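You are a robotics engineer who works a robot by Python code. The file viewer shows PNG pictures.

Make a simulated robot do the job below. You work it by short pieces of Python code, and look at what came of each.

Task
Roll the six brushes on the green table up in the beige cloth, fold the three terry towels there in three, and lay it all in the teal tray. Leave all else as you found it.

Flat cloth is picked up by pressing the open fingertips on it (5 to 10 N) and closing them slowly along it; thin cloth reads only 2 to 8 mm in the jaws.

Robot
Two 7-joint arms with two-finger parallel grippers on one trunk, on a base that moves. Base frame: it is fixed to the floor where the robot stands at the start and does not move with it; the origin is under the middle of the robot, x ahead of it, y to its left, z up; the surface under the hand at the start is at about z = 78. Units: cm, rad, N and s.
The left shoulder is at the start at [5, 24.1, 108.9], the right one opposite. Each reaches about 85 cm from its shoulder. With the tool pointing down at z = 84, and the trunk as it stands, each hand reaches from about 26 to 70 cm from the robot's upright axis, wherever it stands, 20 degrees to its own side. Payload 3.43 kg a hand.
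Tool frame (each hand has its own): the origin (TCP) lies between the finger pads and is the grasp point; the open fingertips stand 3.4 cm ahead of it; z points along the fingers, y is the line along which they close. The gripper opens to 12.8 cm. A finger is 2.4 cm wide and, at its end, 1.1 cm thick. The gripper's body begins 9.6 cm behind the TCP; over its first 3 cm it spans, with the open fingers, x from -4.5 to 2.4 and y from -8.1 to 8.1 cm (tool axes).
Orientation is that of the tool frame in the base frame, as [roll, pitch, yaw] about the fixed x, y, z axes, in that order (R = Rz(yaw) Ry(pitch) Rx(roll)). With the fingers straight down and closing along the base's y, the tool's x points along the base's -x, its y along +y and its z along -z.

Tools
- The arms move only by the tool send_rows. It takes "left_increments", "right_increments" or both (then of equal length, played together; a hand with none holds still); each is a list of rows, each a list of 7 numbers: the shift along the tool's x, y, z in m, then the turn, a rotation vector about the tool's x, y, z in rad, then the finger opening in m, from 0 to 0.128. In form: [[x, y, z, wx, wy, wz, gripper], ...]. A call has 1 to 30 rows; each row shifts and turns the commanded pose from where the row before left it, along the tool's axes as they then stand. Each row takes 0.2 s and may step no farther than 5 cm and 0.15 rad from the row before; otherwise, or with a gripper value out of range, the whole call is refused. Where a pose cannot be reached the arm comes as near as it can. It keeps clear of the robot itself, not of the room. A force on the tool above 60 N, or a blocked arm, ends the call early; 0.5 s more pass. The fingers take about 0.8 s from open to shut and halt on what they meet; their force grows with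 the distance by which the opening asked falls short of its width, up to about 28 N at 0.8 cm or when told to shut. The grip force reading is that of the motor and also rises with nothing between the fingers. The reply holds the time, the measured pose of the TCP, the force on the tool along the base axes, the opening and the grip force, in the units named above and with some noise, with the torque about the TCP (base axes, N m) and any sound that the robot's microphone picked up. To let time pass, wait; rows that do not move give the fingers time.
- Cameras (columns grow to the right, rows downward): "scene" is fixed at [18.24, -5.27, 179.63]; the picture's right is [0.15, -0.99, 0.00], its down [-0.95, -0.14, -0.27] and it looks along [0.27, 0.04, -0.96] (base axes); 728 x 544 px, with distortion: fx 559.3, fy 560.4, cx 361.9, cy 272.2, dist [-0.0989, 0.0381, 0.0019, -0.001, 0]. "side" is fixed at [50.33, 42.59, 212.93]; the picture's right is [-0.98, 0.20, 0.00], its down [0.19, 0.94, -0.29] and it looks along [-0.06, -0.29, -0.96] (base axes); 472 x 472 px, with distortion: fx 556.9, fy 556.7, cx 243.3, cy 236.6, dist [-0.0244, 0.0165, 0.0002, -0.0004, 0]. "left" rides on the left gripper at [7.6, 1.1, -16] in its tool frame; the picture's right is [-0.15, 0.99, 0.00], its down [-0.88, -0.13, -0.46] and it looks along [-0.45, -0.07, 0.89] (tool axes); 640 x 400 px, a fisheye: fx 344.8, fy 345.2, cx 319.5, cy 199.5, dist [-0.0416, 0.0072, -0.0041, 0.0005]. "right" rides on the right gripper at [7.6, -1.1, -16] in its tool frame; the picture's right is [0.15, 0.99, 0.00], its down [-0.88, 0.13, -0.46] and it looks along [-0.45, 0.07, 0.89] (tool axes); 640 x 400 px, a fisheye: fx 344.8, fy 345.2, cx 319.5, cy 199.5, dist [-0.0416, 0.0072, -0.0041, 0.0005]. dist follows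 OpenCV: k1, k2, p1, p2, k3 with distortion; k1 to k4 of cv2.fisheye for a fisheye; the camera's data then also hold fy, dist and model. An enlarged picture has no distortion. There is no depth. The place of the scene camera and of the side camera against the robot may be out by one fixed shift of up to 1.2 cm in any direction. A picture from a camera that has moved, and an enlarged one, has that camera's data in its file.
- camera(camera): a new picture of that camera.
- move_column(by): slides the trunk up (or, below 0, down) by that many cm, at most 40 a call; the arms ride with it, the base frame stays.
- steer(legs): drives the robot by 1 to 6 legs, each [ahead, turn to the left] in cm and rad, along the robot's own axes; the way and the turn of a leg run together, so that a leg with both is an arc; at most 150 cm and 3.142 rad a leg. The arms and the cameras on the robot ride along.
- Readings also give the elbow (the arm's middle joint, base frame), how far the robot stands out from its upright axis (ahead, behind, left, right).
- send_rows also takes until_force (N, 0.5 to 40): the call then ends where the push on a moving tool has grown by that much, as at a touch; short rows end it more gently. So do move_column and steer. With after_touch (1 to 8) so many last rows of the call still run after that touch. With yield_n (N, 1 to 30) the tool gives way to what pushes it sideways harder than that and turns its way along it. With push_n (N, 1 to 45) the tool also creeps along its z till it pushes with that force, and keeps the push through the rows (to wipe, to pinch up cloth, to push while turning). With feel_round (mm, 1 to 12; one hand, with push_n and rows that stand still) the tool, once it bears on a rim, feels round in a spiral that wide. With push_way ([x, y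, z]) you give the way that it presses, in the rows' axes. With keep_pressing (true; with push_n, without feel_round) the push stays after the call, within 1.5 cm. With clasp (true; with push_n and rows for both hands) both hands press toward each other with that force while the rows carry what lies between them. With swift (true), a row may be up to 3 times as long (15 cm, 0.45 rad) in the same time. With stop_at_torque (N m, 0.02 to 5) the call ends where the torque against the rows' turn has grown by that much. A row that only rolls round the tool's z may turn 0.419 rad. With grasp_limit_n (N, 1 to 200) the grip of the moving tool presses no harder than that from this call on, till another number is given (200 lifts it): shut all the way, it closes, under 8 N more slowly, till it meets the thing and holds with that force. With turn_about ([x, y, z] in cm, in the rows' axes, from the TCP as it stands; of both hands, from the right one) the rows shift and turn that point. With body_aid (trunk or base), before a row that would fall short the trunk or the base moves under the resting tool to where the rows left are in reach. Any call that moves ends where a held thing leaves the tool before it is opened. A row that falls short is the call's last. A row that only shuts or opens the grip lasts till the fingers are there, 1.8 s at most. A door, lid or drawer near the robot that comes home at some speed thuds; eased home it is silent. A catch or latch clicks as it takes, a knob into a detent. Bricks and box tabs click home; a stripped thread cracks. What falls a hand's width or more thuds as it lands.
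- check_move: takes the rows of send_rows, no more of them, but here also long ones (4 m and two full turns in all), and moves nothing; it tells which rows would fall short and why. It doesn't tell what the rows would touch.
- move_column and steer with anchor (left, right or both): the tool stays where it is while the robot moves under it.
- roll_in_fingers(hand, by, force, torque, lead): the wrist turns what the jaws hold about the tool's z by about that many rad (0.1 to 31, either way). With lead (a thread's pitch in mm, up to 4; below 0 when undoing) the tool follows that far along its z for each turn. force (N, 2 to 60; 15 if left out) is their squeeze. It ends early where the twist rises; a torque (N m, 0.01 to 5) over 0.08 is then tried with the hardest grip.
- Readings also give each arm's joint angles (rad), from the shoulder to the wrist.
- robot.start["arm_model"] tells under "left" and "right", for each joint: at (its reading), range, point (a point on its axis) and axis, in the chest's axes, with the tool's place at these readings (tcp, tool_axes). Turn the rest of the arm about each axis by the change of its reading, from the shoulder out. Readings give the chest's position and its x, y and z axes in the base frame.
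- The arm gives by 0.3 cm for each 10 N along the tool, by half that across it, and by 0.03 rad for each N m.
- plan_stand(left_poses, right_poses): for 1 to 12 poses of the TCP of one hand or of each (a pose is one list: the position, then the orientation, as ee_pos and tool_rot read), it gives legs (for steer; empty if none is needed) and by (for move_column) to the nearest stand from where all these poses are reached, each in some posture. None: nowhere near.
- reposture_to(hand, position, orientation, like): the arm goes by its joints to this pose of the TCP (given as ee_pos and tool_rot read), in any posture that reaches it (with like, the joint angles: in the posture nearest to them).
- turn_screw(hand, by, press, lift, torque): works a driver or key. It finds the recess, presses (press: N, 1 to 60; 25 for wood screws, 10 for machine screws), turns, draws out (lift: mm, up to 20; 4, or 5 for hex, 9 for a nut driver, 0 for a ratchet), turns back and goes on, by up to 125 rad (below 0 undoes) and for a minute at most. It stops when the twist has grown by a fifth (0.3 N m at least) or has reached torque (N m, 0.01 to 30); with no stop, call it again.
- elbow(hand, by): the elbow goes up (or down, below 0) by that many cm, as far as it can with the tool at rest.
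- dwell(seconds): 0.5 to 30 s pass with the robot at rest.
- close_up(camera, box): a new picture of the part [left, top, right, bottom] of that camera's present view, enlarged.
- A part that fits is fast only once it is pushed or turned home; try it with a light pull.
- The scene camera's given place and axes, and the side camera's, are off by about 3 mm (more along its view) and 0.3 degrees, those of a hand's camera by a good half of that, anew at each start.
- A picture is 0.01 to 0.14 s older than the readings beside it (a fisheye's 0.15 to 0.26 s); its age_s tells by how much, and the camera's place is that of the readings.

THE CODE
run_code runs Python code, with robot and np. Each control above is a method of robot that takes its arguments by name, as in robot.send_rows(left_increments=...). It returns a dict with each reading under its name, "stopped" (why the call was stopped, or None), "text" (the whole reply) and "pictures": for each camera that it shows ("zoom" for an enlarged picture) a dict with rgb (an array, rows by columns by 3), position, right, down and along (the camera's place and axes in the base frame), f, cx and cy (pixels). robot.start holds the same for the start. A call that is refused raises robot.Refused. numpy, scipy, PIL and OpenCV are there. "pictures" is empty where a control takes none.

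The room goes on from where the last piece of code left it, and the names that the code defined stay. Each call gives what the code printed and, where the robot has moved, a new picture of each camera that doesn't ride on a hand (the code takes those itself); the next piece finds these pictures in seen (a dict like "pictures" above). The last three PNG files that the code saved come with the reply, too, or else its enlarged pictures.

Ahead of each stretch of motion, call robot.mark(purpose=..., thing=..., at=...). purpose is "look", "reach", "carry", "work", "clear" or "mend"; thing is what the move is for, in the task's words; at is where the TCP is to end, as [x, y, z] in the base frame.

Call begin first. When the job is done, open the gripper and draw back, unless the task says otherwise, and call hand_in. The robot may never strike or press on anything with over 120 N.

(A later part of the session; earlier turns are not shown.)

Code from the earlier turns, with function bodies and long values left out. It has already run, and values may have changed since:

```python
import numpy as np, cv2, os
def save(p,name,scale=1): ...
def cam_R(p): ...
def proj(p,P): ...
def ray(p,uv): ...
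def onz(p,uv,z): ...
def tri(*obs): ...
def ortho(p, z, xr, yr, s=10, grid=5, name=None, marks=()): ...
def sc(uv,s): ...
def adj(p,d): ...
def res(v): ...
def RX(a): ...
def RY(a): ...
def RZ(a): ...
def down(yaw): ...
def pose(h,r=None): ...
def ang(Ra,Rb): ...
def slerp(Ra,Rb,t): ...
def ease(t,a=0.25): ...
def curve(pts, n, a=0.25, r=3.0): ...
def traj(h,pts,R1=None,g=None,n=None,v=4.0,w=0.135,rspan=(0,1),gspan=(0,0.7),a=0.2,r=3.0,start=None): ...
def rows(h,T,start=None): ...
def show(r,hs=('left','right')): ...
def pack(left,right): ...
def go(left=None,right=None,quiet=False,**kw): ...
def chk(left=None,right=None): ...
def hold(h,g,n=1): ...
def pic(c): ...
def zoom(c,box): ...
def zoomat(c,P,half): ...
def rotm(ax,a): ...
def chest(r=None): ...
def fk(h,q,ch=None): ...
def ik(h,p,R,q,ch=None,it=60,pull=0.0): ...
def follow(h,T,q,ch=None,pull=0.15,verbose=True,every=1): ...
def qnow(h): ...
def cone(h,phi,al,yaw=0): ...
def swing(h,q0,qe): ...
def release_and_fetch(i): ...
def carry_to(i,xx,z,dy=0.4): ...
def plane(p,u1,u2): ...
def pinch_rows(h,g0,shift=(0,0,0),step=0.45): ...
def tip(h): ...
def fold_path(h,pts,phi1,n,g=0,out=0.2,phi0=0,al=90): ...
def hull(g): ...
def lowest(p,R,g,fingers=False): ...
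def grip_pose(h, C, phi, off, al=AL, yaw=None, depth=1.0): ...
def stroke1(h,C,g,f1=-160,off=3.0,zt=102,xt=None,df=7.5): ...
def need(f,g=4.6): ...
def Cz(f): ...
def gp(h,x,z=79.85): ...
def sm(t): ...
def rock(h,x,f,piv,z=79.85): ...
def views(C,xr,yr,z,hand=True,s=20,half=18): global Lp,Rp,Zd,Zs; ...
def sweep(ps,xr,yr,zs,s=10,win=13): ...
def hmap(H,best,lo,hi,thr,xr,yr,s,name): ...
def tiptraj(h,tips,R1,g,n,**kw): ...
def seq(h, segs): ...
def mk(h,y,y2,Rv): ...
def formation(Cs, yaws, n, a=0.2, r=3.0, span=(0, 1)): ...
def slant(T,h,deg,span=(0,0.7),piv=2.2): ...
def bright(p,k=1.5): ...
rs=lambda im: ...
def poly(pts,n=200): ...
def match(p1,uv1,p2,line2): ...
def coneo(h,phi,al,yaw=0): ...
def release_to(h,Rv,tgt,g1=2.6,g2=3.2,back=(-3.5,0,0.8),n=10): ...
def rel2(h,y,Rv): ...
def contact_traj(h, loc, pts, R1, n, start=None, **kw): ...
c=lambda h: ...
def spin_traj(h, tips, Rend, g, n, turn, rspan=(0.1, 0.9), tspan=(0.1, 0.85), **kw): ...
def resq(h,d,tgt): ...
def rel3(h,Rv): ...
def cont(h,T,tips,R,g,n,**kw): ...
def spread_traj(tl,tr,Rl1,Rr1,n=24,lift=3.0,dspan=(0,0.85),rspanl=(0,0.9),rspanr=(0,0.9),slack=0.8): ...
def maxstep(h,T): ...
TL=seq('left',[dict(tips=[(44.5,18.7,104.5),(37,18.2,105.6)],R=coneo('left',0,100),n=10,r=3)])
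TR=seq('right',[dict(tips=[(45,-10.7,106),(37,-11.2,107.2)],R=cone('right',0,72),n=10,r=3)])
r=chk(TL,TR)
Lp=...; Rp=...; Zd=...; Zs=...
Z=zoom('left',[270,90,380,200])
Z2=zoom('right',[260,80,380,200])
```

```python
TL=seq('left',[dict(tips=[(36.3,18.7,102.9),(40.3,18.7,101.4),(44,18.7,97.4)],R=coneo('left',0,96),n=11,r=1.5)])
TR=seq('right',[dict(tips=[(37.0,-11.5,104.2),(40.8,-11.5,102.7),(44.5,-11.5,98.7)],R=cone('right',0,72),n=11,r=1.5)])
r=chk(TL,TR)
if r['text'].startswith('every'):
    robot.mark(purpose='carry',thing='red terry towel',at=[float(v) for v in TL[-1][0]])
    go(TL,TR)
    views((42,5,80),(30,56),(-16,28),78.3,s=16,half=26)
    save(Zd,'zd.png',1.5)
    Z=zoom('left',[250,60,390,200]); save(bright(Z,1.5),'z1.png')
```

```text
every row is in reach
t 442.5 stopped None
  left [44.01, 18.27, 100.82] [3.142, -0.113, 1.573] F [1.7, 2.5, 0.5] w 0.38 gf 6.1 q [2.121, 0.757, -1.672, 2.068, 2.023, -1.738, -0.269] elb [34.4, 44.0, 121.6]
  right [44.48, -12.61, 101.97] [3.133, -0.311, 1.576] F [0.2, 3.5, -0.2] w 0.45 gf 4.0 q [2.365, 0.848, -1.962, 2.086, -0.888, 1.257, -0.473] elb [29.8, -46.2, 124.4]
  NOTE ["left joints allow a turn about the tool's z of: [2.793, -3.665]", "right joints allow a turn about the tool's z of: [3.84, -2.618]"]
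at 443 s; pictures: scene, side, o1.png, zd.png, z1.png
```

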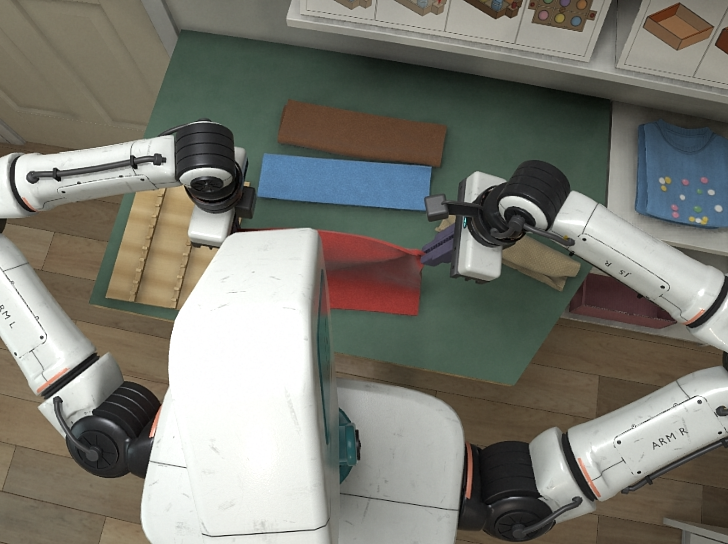

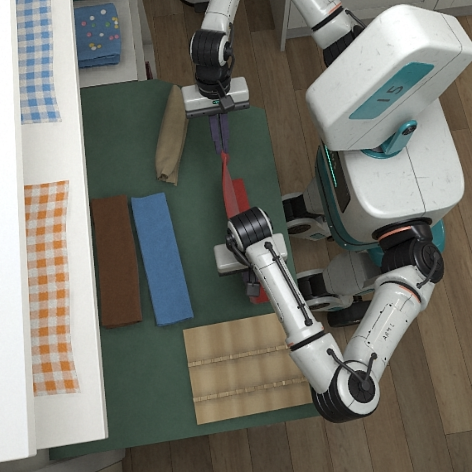

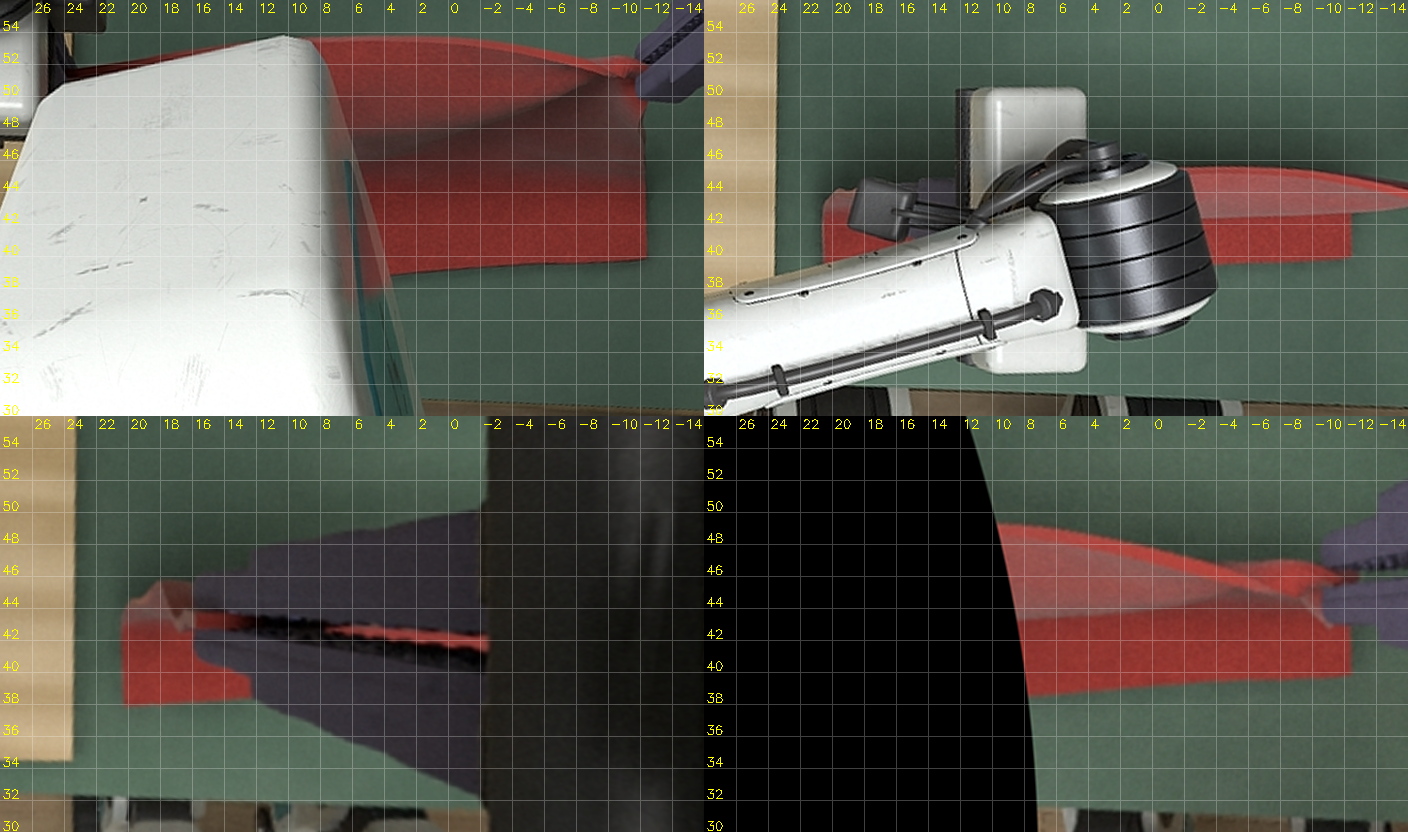

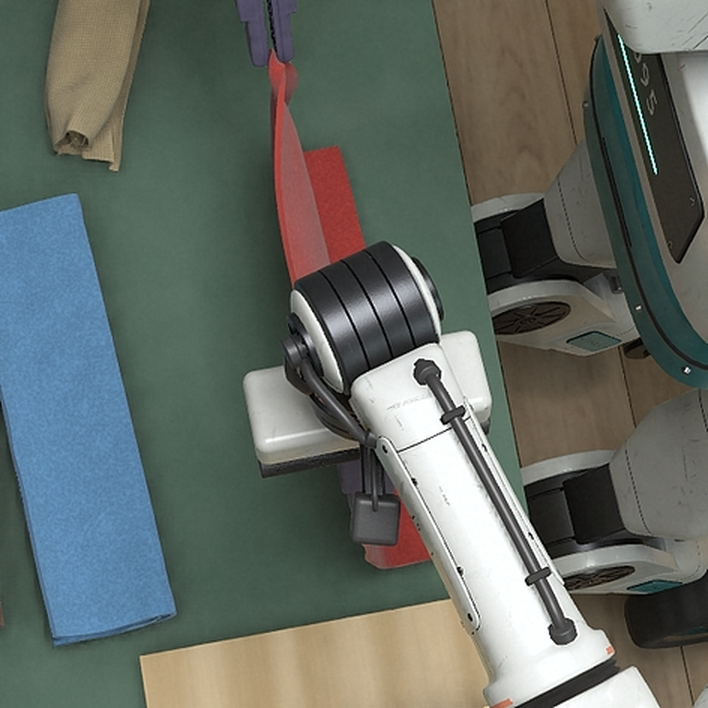

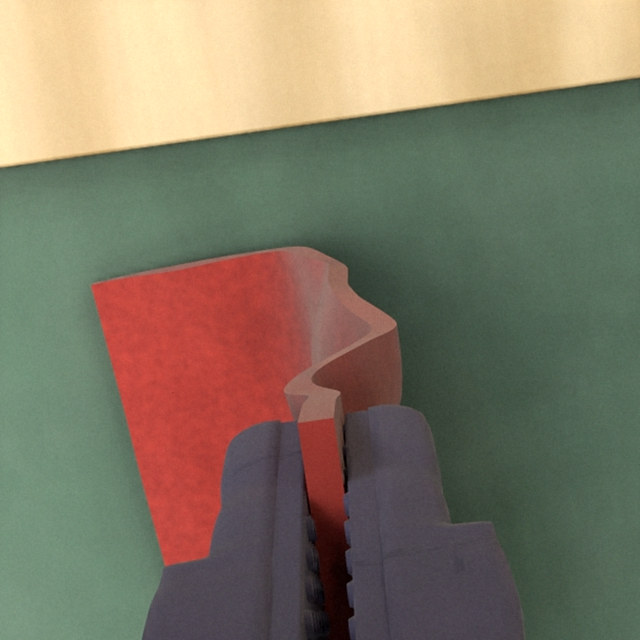

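```python
xl,xr=38.0,39.7
TL=seq('left',[dict(tips=[(xl+20.0,19.1,84.6)],R=coneo('left',-4,94),n=9,a=0.25),
               dict(tips=[(xl+17.9,19.0,85.2),(xl+14.4,18.8,83.6),(xl+12.6,18.7,80.2)],R=coneo('left',-30,92),n=11,r=2)])
TR=seq('right',[dict(tips=[(xr+20.0,-10.9,84.8)],R=cone('right',-4,72),n=9,a=0.25),
               dict(tips=[(xr+17.9,-11.0,85.4),(xr+14.2,-11.2,83.6),(xr+12.1,-11.3,80.2)],R=cone('right',-30,72),n=11,r=2)])
r=chk(TL,TR); print(maxstep('left',TL),maxstep('right',TR))
follow('left',TL,qnow('left'),every=4); follow('right',TR,qnow('right'),every=4)
if r['text'].startswith('every'):
    robot.mark(purpose='work',thing='red terry towel',at=[float(v) for v in TL[-1][0]])
    go(TL,TR)
    views((48,5,80),(34,64),(-16,28),78.6,s=16,half=24)
    save(Zd,'zd.png',1.5); save(Zs,'zs.png')
```

```text
every row is in reach
(np.float64(2.79), np.float64(0.052)) (np.float64(3.04), np.float64(0.052))
0 [ 44.5  18.3 100.4] [ 2.13  0.75 -1.71  2.06  2.02 -1.71 -0.28] err 0.00 0.000 margin 0.29 elb [ 34.  44. 122.] wr [ 44.  16. 124.]
4 [51.9 18.6 93.5] [ 1.93  0.72 -1.76  1.91  1.77 -1.6  -0.41] err 0.00 0.000 margin 0.41 elb [ 37.  43. 118.] wr [ 51.  17. 117.]
8 [57.8 18.9 88. ] [ 1.73  0.67 -1.72  1.72  1.59 -1.53 -0.53] err 0.00 0.000 margin 0.48 elb [ 39.  42. 113.] wr [ 56.  17. 111.]
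12 [54.2 18.7 88. ] [ 1.73  0.79 -1.7   2.02  1.44 -1.49 -0.33] err 0.00 0.000 margin 0.49 elb [ 37.  45. 113.] wr [ 49.  17. 111.]
16 [50.2 18.6 85.1] [ 1.6   0.89 -1.71  2.34  1.07 -1.48 -0.07] err 0.00 0.000 margin 0.17 elb [ 35.  47. 110.] wr [ 40.  18. 107.]
19 [48.9 18.6 83.1] [ 1.45  0.92 -1.7   2.44  0.83 -1.51  0.02] err 0.00 0.000 margin 0.07 elb [ 34.  48. 107.] wr [ 37.  18. 104.]
0 [ 45.  -12.6 101.5] [ 2.16  0.88 -1.75  2.08 -0.99  1.35 -0.4 ] err 0.00 0.000 margin 0.44 elb [ 32. -47. 121.] wr [ 45. -20. 124.]
4 [ 53.1 -12.2  94. ] [ 1.78  0.8  -1.61  1.89 -1.28  1.34 -0.5 ] err 0.00 0.000 margin 0.63 elb [ 36. -45. 114.] wr [ 52. -19. 116.]
8 [ 59.5 -12.   88. ] [ 1.6   0.7  -1.57  1.65 -1.42  1.29 -0.65] err 0.00 0.000 margin 0.72 elb [ 39. -43. 110.] wr [ 58. -19. 110.]
12 [ 55.8 -12.1  88. ] [ 1.57  0.83 -1.55  1.96 -1.63  1.22 -0.47] err 0.00 0.000 margin 0.55 elb [ 36. -46. 109.] wr [ 51. -19. 110.]
16 [ 51.6 -12.3  85. ] [ 1.4   0.95 -1.53  2.28 -2.05  1.15 -0.24] err 0.00 0.000 margin 0.23 elb [ 33. -48. 106.] wr [ 42. -20. 105.]
19 [ 50.2 -12.4  83. ] [ 1.22  0.98 -1.49  2.38 -2.32  1.17 -0.17] err 0.00 0.000 margin 0.13 elb [ 32. -49. 103.] wr [ 39. -20. 102.]
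t 447.3 stopped None
  left [48.91, 18.48, 83.09] [2.618, -0.031, 1.585] F [-0.3, 1.1, -0.4] w 0.38 gf 6.1 q [1.731, 0.864, -1.997, 2.44, 0.867, -1.37, 0.141] elb [35.3, 46.5, 112.0]
  right [50.11, -12.28, 82.99] [2.601, -0.276, 1.73] F [1.5, 4.5, 1.0] w 0.42 gf 3.7 q [1.871, 0.873, -2.189, 2.382, -2.339, 0.867, 0.166] elb [34.5, -46.8, 114.5]
  NOTE ["left joints allow a turn about the tool's z of: [3.491, -3.665]", "right joints allow a turn about the tool's z of: [3.142, -3.491]"]
at 448 s; pictures: scene, side, o1.png, zd.png, zs.png
```

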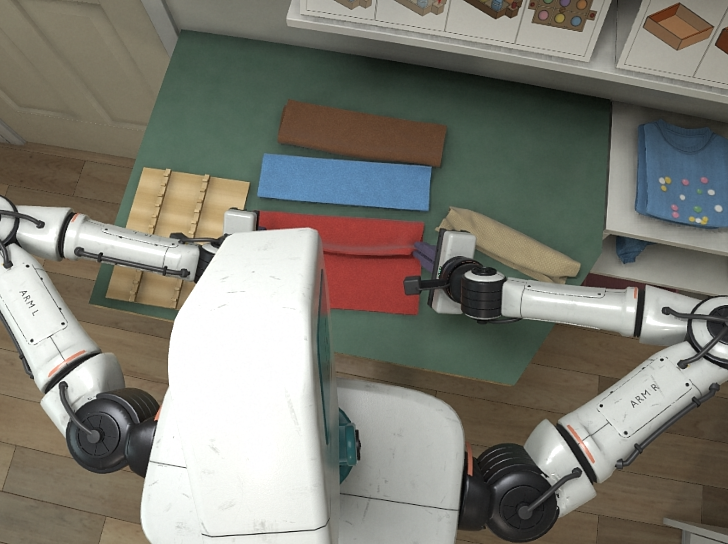

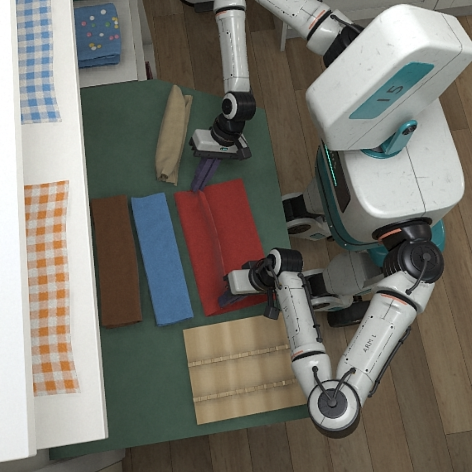

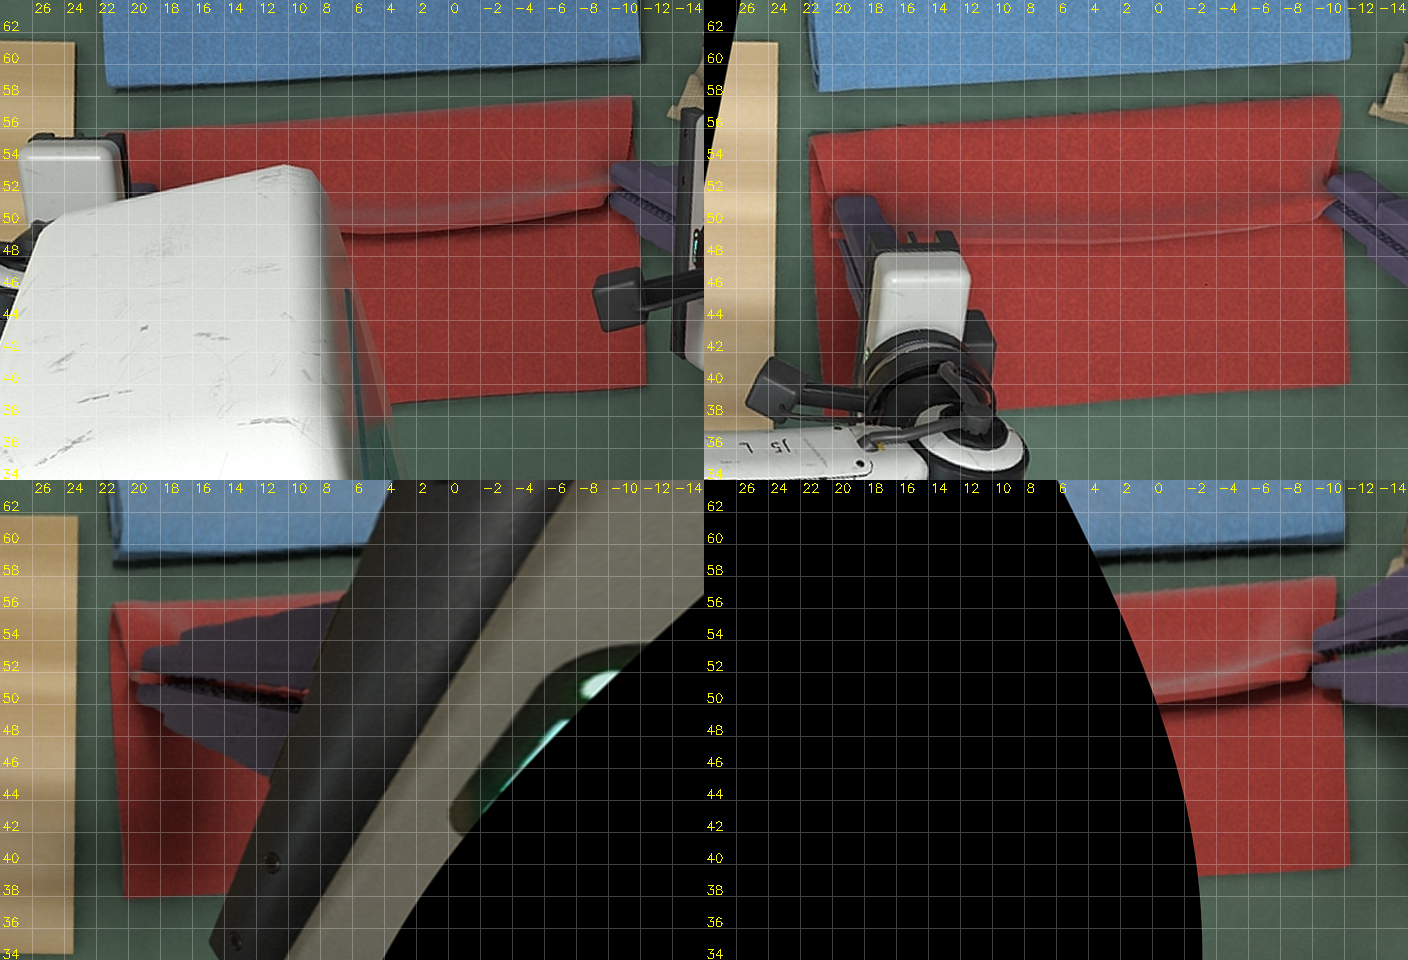

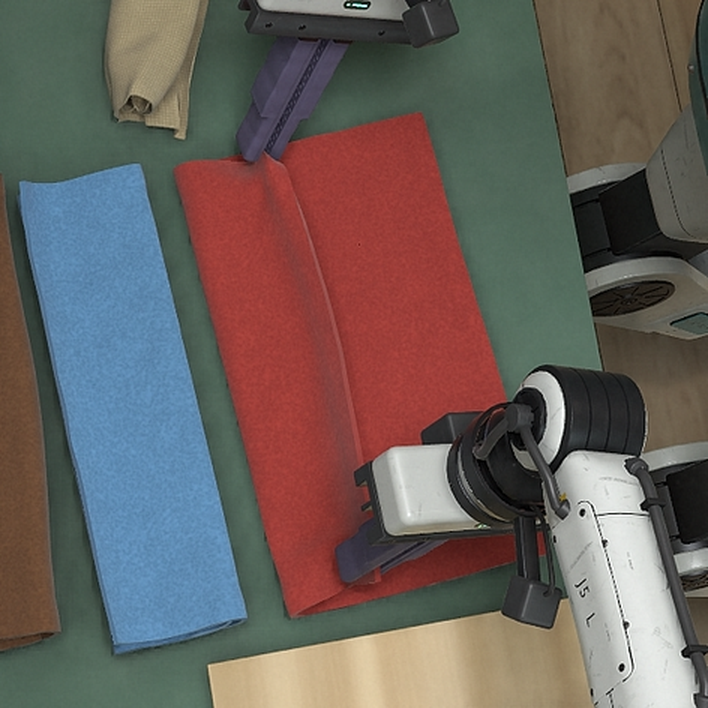

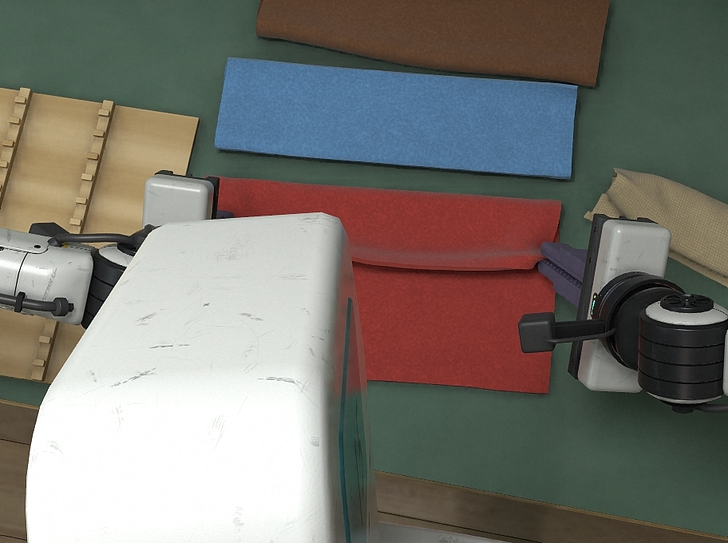

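```python
TL=release_to('left',down(-87),(39.3,18.3,80.6),n=11); TR=release_to('right',down(-87),(41.0,-10.5,80.6),n=11)
r=chk(TL,TR); print(maxstep('left',TL),maxstep('right',TR))
follow('left',TL,qnow('left'),every=2)
if r['text'].startswith('every'):
    robot.mark(purpose='reach',thing='red terry towel',at=[float(v) for v in TL[-1][0]])
    go(TL,TR)
    views((48,5,80),(34,64),(-16,28),78.6,s=16,half=24)
    save(Zd,'zd.png',1.5); save(Zs,'zs.png')
```

```text
every row is in reach
(np.float64(1.24), np.float64(0.07)) (np.float64(1.22), np.float64(0.08))
0 [49.2 18.5 83.3] [ 1.61  0.89 -1.85  2.43  0.86 -1.44  0.07] err 0.00 0.000 margin 0.08 elb [ 35.  47. 110.] wr [ 37.  18. 104.]
2 [49.9 18.5 83.6] [ 1.5   0.91 -1.72  2.41  0.86 -1.49  0.  ] err 0.00 0.000 margin 0.10 elb [ 35.  47. 108.] wr [ 38.  18. 104.]
4 [48.6 18.5 83.9] [ 1.47  0.92 -1.69  2.46  0.86 -1.53  0.02] err 0.00 0.000 margin 0.06 elb [ 34.  48. 107.] wr [ 37.  18. 104.]
6 [46.2 18.5 84.6] [ 1.54  0.92 -1.66  2.45  1.08 -1.53 -0.  ] err 0.00 0.000 margin 0.06 elb [ 34.  48. 108.] wr [ 37.  18. 106.]
8 [43.8 18.4 84.8] [ 1.59  0.93 -1.66  2.43  1.28 -1.52 -0.02] err 0.00 0.000 margin 0.08 elb [ 34.  48. 110.] wr [ 38.  18. 108.]
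10 [41.4 18.3 84.9] [ 1.63  0.93 -1.67  2.4   1.45 -1.51 -0.05] err 0.00 0.000 margin 0.11 elb [ 34.  48. 110.] wr [ 39.  18. 108.]
12 [39.6 18.3 84.2] [ 1.61  0.93 -1.68  2.38  1.53 -1.5  -0.07] err 0.00 0.000 margin 0.13 elb [ 34.  48. 110.] wr [ 40.  18. 108.]
13 [39.3 18.3 84. ] [ 1.61  0.93 -1.68  2.39  1.52 -1.5  -0.06] err 0.00 0.000 margin 0.12 elb [ 34.  48. 110.] wr [ 39.  18. 108.]
t 450.8 stopped None
  left [39.36, 18.37, 84.04] [3.14, 0.005, 1.623] F [0.7, 0.3, 1.3] w 3.18 gf 0.1 q [1.813, 0.913, -1.899, 2.395, 1.571, -1.365, -0.061] elb [34.0, 47.5, 113.6]
  right [40.99, -10.52, 84.01] [3.138, 0.002, 1.62] F [-0.1, 1.7, 2.6] w 3.25 gf 0.0 q [2.009, 0.51, -2.075, 2.238, -1.428, 1.127, -0.023] elb [39.6, -37.7, 120.3]
  NOTE ["left joints allow a turn about the tool's z of: [2.967, -2.967]", "right joints allow a turn about the tool's z of: [3.316, -2.967]"]
at 451 s; pictures: scene, side, o1.png, zd.png, zs.png
```

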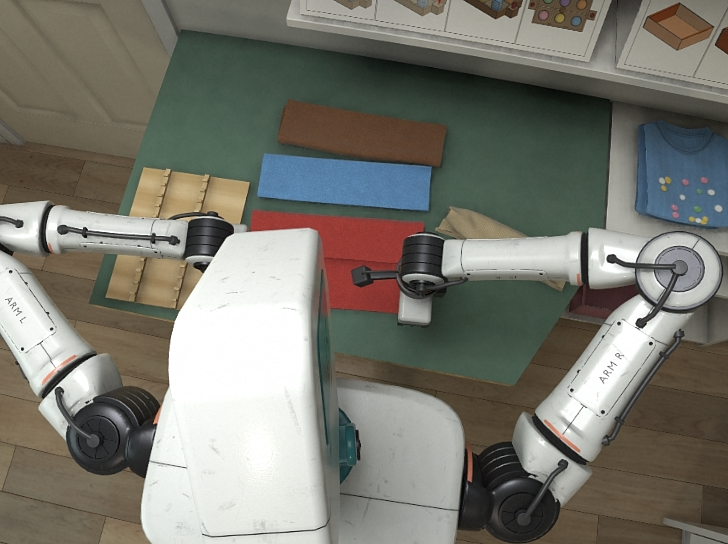

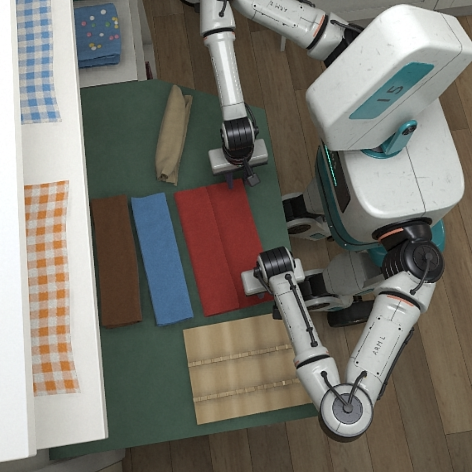

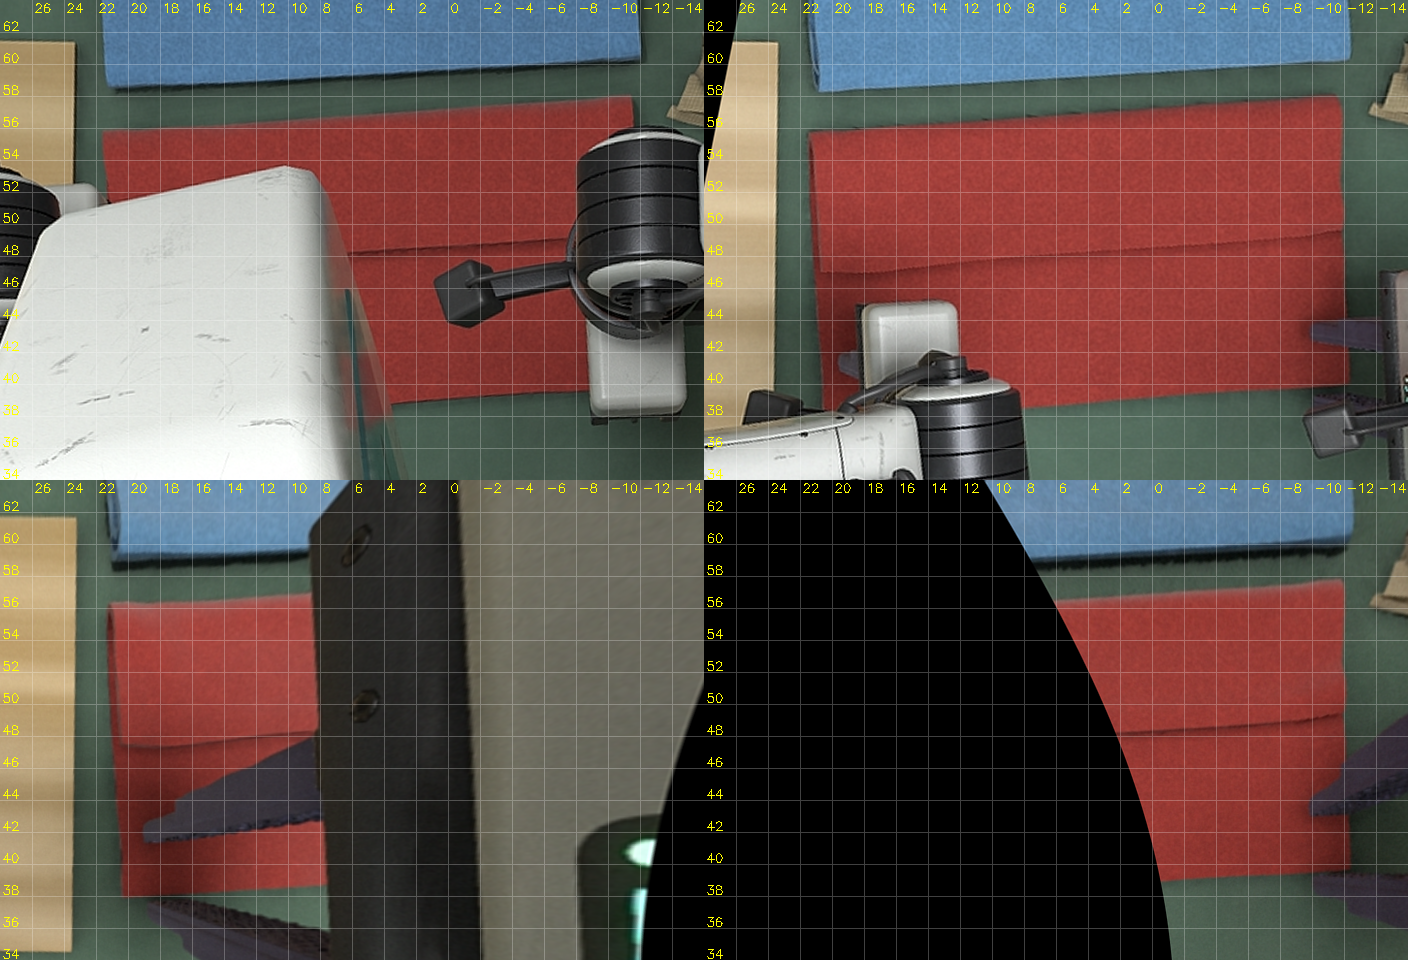

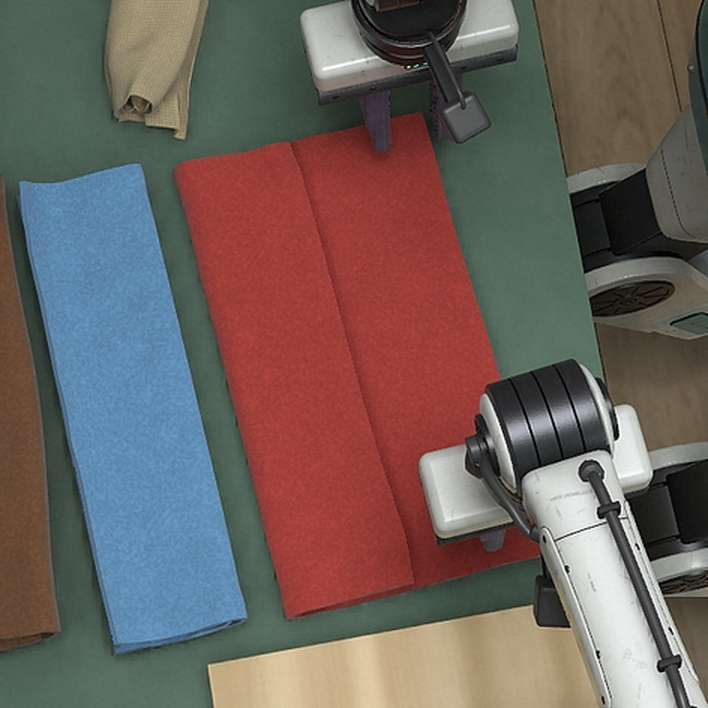

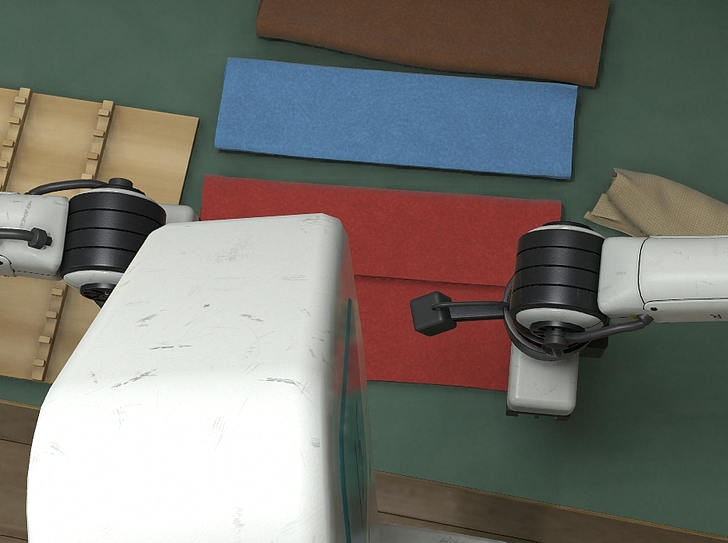

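```python
robot.mark(purpose='reach',thing='red terry towel',at=[39.3,18.4,81.6])
TL=traj('left',[(39.25,18.4,82.0)],None,3.2,n=3); TR=traj('right',[(41.0,-10.5,82.0)],None,3.2,n=3)
go(TL,TR,quiet=True)
go(hold('left',3.2,3),hold('right',3.2,3),push_n=7)
go(pinch_rows('left',3.2,(1.2,0.06,0),step=0.5),pinch_rows('right',3.2,(1.2,0.06,0),step=0.5),push_n=7)
Z=zoom('left',[230,100,410,280]); Z2=zoom('right',[230,100,410,280]); save(np.hstack([bright(Z,1.4),bright(Z2,1.4)]),'z1.png')
Zd=zoomat('side',(46,5,80),22); save(Zd,'zd.png',1.5)
```

```text
t 452.8 stopped None
  left [39.26, 18.35, 81.76] [3.136, 0.005, 1.623] F [0.2, -0.7, 4.7] w 3.18 gf 0.1 q [1.756, 0.902, -1.936, 2.389, 1.484, -1.333, -0.042] elb [34.4, 47.3, 112.4]
  right [41.06, -10.48, 81.73] [3.136, 0.0, 1.621] F [-1.5, 0.2, 2.8] w 2.94 gf 0.4 q [1.958, 0.492, -2.112, 2.229, -1.503, 1.094, 0.007] elb [40.4, -37.3, 119.0]
  NOTE ["left joints allow a turn about the tool's z of: [2.967, -2.967]", "right joints allow a turn about the tool's z of: [2.967, -2.967]"]
t 454.7 stopped None
  left [40.28, 18.41, 81.74] [3.14, 0.007, 1.621] F [-2.5, -0.5, 6.6] w 0.38 gf 27.4 q [1.752, 0.899, -1.929, 2.349, 1.499, -1.332, -0.082] elb [34.5, 47.2, 112.3]
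  right [42.0, -10.4, 81.67] [-3.141, 0.003, 1.625] F [-3.9, 1.6, 5.7] w 0.42 gf 28.4 q [1.948, 0.489, -2.107, 2.187, -1.484, 1.101, -0.038] elb [40.5, -37.2, 118.7]
  NOTE ["left joints allow a turn about the tool's z of: [2.793, -2.967]", "right joints allow a turn about the tool's z of: [3.142, -2.967]"]
at 455 s; pictures: scene, side, z1.png, zd.png
```

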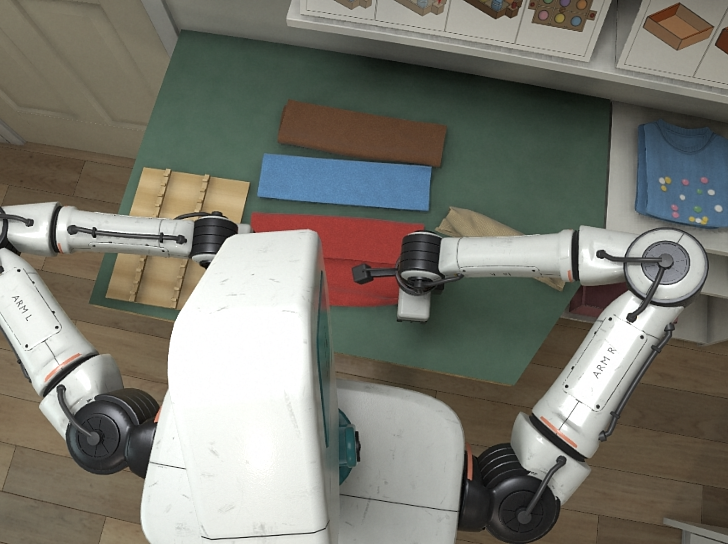

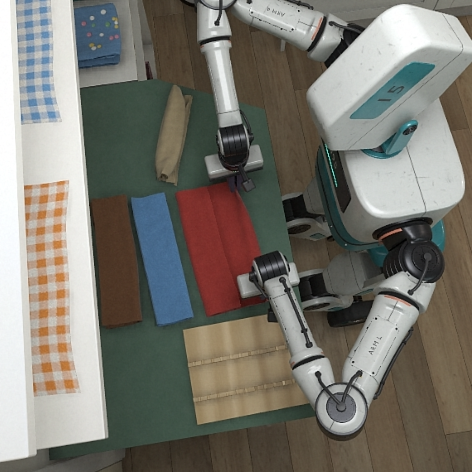

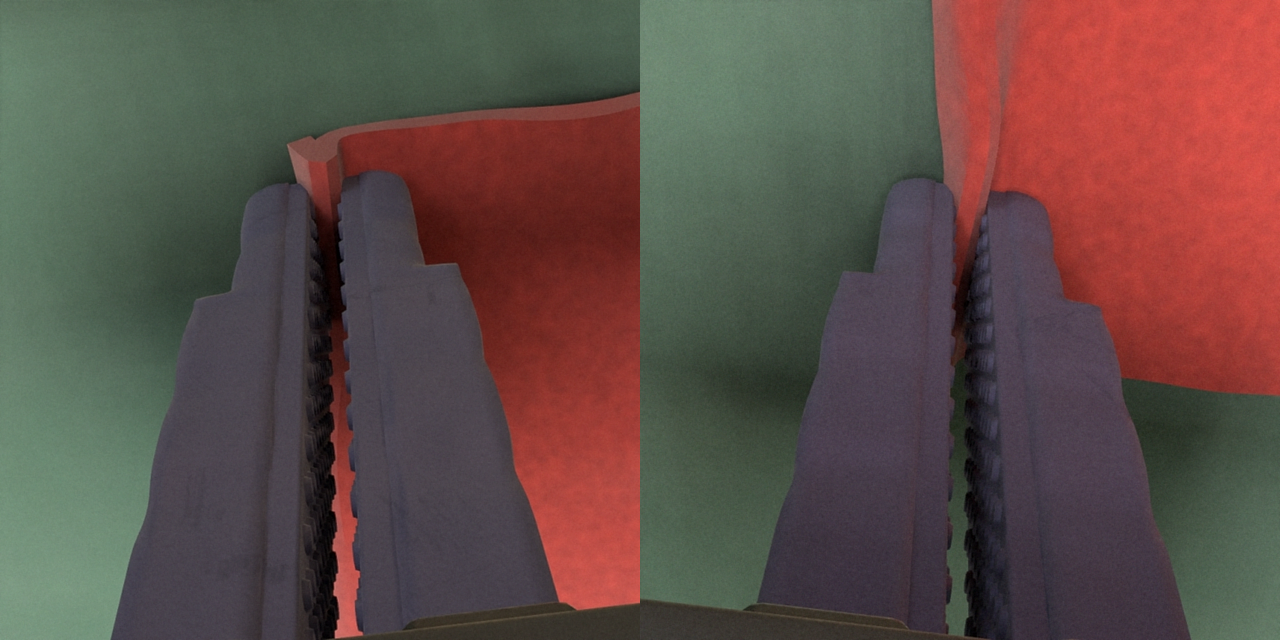

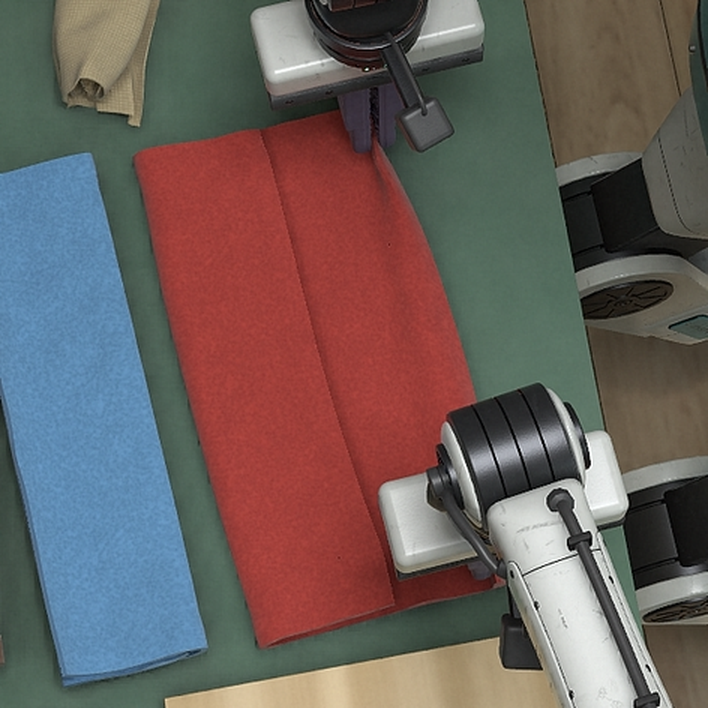

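```python
import linecache
Pq=lambda xe,y,dy:[(xe+3.3,y,81.6),(xe+6.0,y+dy*0.2,84.3),(xe+10,y+dy/2,85.1),(xe+13.5,y+dy*0.85,83.4),(xe+15.2,y+dy,79.9)]
TL=seq('left',[dict(tips=Pq(37.7,18.45,0.9),R=coneo('left',-4,90,3),g=0,n=13,r=2,rspan=(0.3,1))])
TR=seq('right',[dict(tips=Pq(39.5,-10.4,0.75),R=cone('right',-4,90,3),g=0,n=13,r=2,rspan=(0.3,1))])
r=chk(TL,TR)
if r['text'].startswith('every'):
    robot.mark(purpose='work',thing='red terry towel (second third)',at=list(np.round(TR[-1][0],1)))
    r=go(TL,TR)
    views((50,4,79),(40,64),(-18,26),79.2,s=16,half=24,hand=True)
    save(Zd,'zd.png',1.5)
    save(np.hstack([bright(Lp,1.3),bright(Rp,1.3)]),'h.png',1.2)
    print(r['text'])
```

```text
every row is in reach
t 457.7 stopped None
  left [52.8, 19.36, 83.12] [3.07, -0.003, 1.627] F [-0.3, 0.7, 3.2] w 0.38 gf 28.1 q [1.744, 0.796, -1.869, 1.946, 1.553, -1.34, -0.372] elb [36.8, 44.9, 112.7]
  right [54.65, -9.73, 83.15] [3.074, -0.005, 1.616] F [-0.2, 3.2, 2.5] w 0.42 gf 27.8 q [1.892, 0.433, -2.056, 1.772, -1.403, 1.155, -0.368] elb [41.6, -35.5, 117.5]
  NOTE ["left joints allow a turn about the tool's z of: [2.618, -3.316]", "right joints allow a turn about the tool's z of: [3.491, -2.618]"]
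time: 457.7
left_ee_pos: [52.8, 19.36, 83.12]
left_tool_rot: [3.07, -0.003, 1.627]
left_wrist_force: [-0.3, 0.7, 3.2]
left_torque: [-0.41, -0.05, 0.07]
left_gripper_width: 0.38
left_gripper_force: 28.1
left_joint angles: [1.744, 0.796, -1.869, 1.946, 1.553, -1.34, -0.372]
left_elbow: [36.8, 44.9, 112.7]
right_ee_pos: [54.65, -9.73, 83.15]
right_tool_rot: [3.074, -0.005, 1.616]
right_wrist_force: [-0.2, 3.2, 2.5]
right_torque: [-0.29, 0.09, 0.2]
right_gripper_width: 0.42
right_gripper_force: 27.8
right_joint angles: [1.892, 0.433, -2.056, 1.772, -1.403, 1.155, -0.368]
right_elbow: [41.6, -35.5, 117.5]
left joints allow a turn about the tool's z of: [2.618, -3.316]
right joints allow a turn about the tool's z of: [3.491, -2.618]
trunk travel left (down, up): [-26.4, 13.7]
robot x, y, heading: [9.01, -0.11, 0.002]
stands out: [52.0, 28.0, 52.0, 42.0]
chest position: [8.92, 0.0, 109.28]
chest axes: [[1.0, 0.0, 0.0004], [0.0, 1.0, 0.0], [-0.0004, 0.0, 1.0]]
at 458 s; pictures: scene, side, o1.png, zd.png, h.png
```

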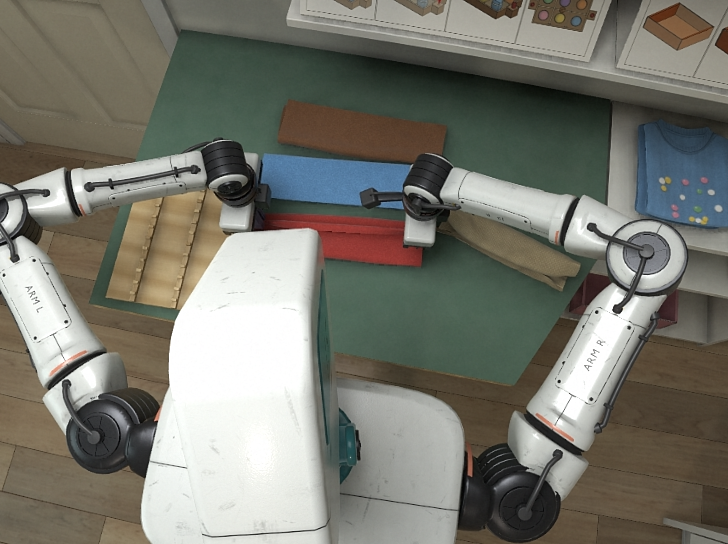

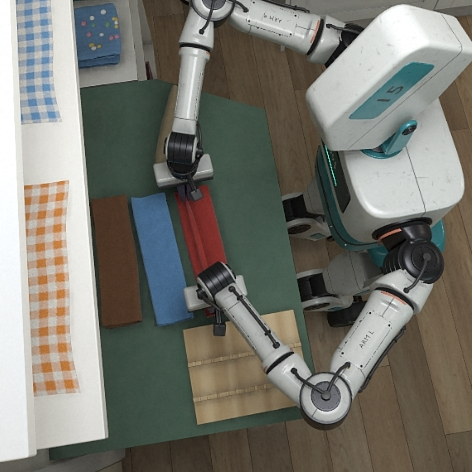

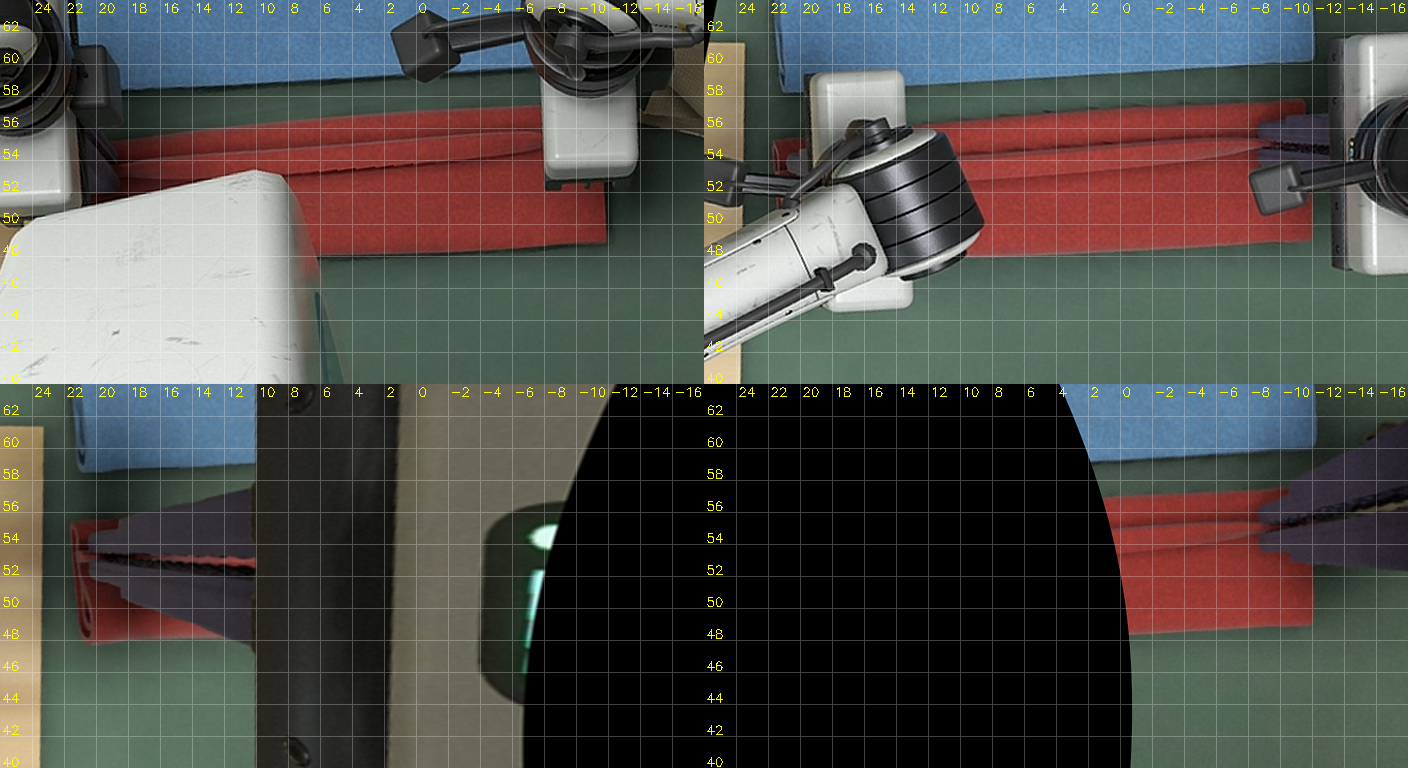

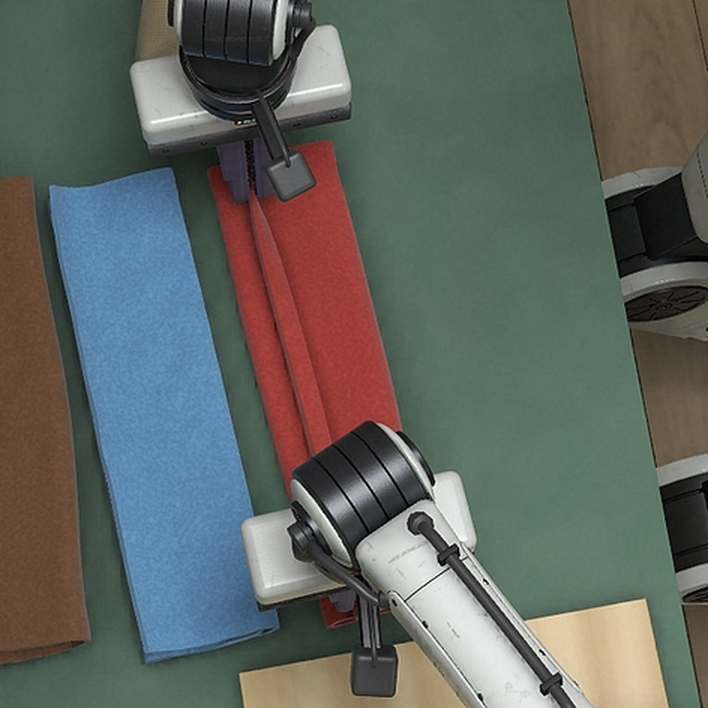

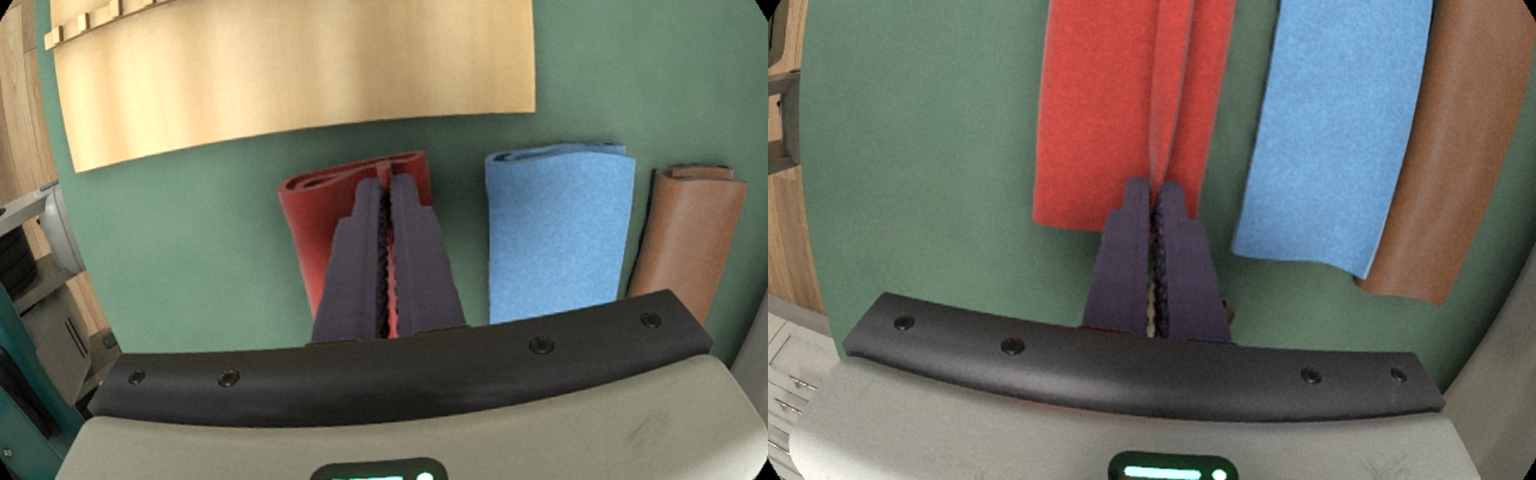

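```python
Z=zoom('left',[215,90,385,230]); save(bright(Z,1.5),'z1.png',1.5)
```

```text
at 458 s; pictures: z1.png
```

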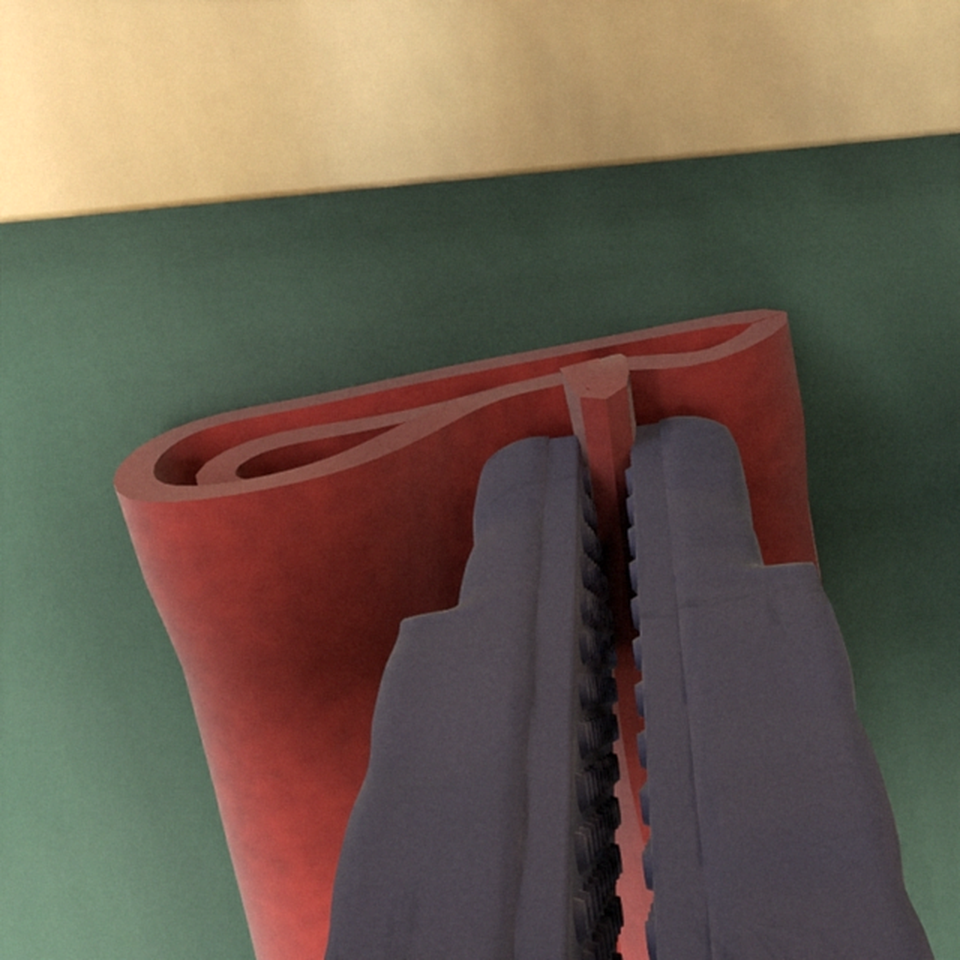

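```python
t=tip('left')
TL=seq('left',[dict(tips=[t+(-0.7,0,0.7),t+(-1.3,0,0.1)],g=0,n=4,r=0.5)])
robot.mark(purpose='work',thing='red terry towel (second third)',at=list(np.round(TL[-1][0],1)))
go(TL)
Z=zoom('left',[215,90,385,230]); save(bright(Z,1.5),'z1.png',1.2)
views((50,4,79),(40,64),(-18,26),79.2,s=16,half=24,hand=True)
```

```text
t 458.9 stopped None
  left [51.51, 19.33, 83.19] [3.07, -0.002, 1.627] F [0.7, 0.5, 1.1] w 0.38 gf 28.1 q [1.775, 0.81, -1.901, 2.002, 1.555, -1.326, -0.337] elb [36.3, 45.3, 113.2]
  NOTE ["left joints allow a turn about the tool's z of: [2.618, -3.316]"]
at 459 s; pictures: scene, side, z1.png, o1.png
```

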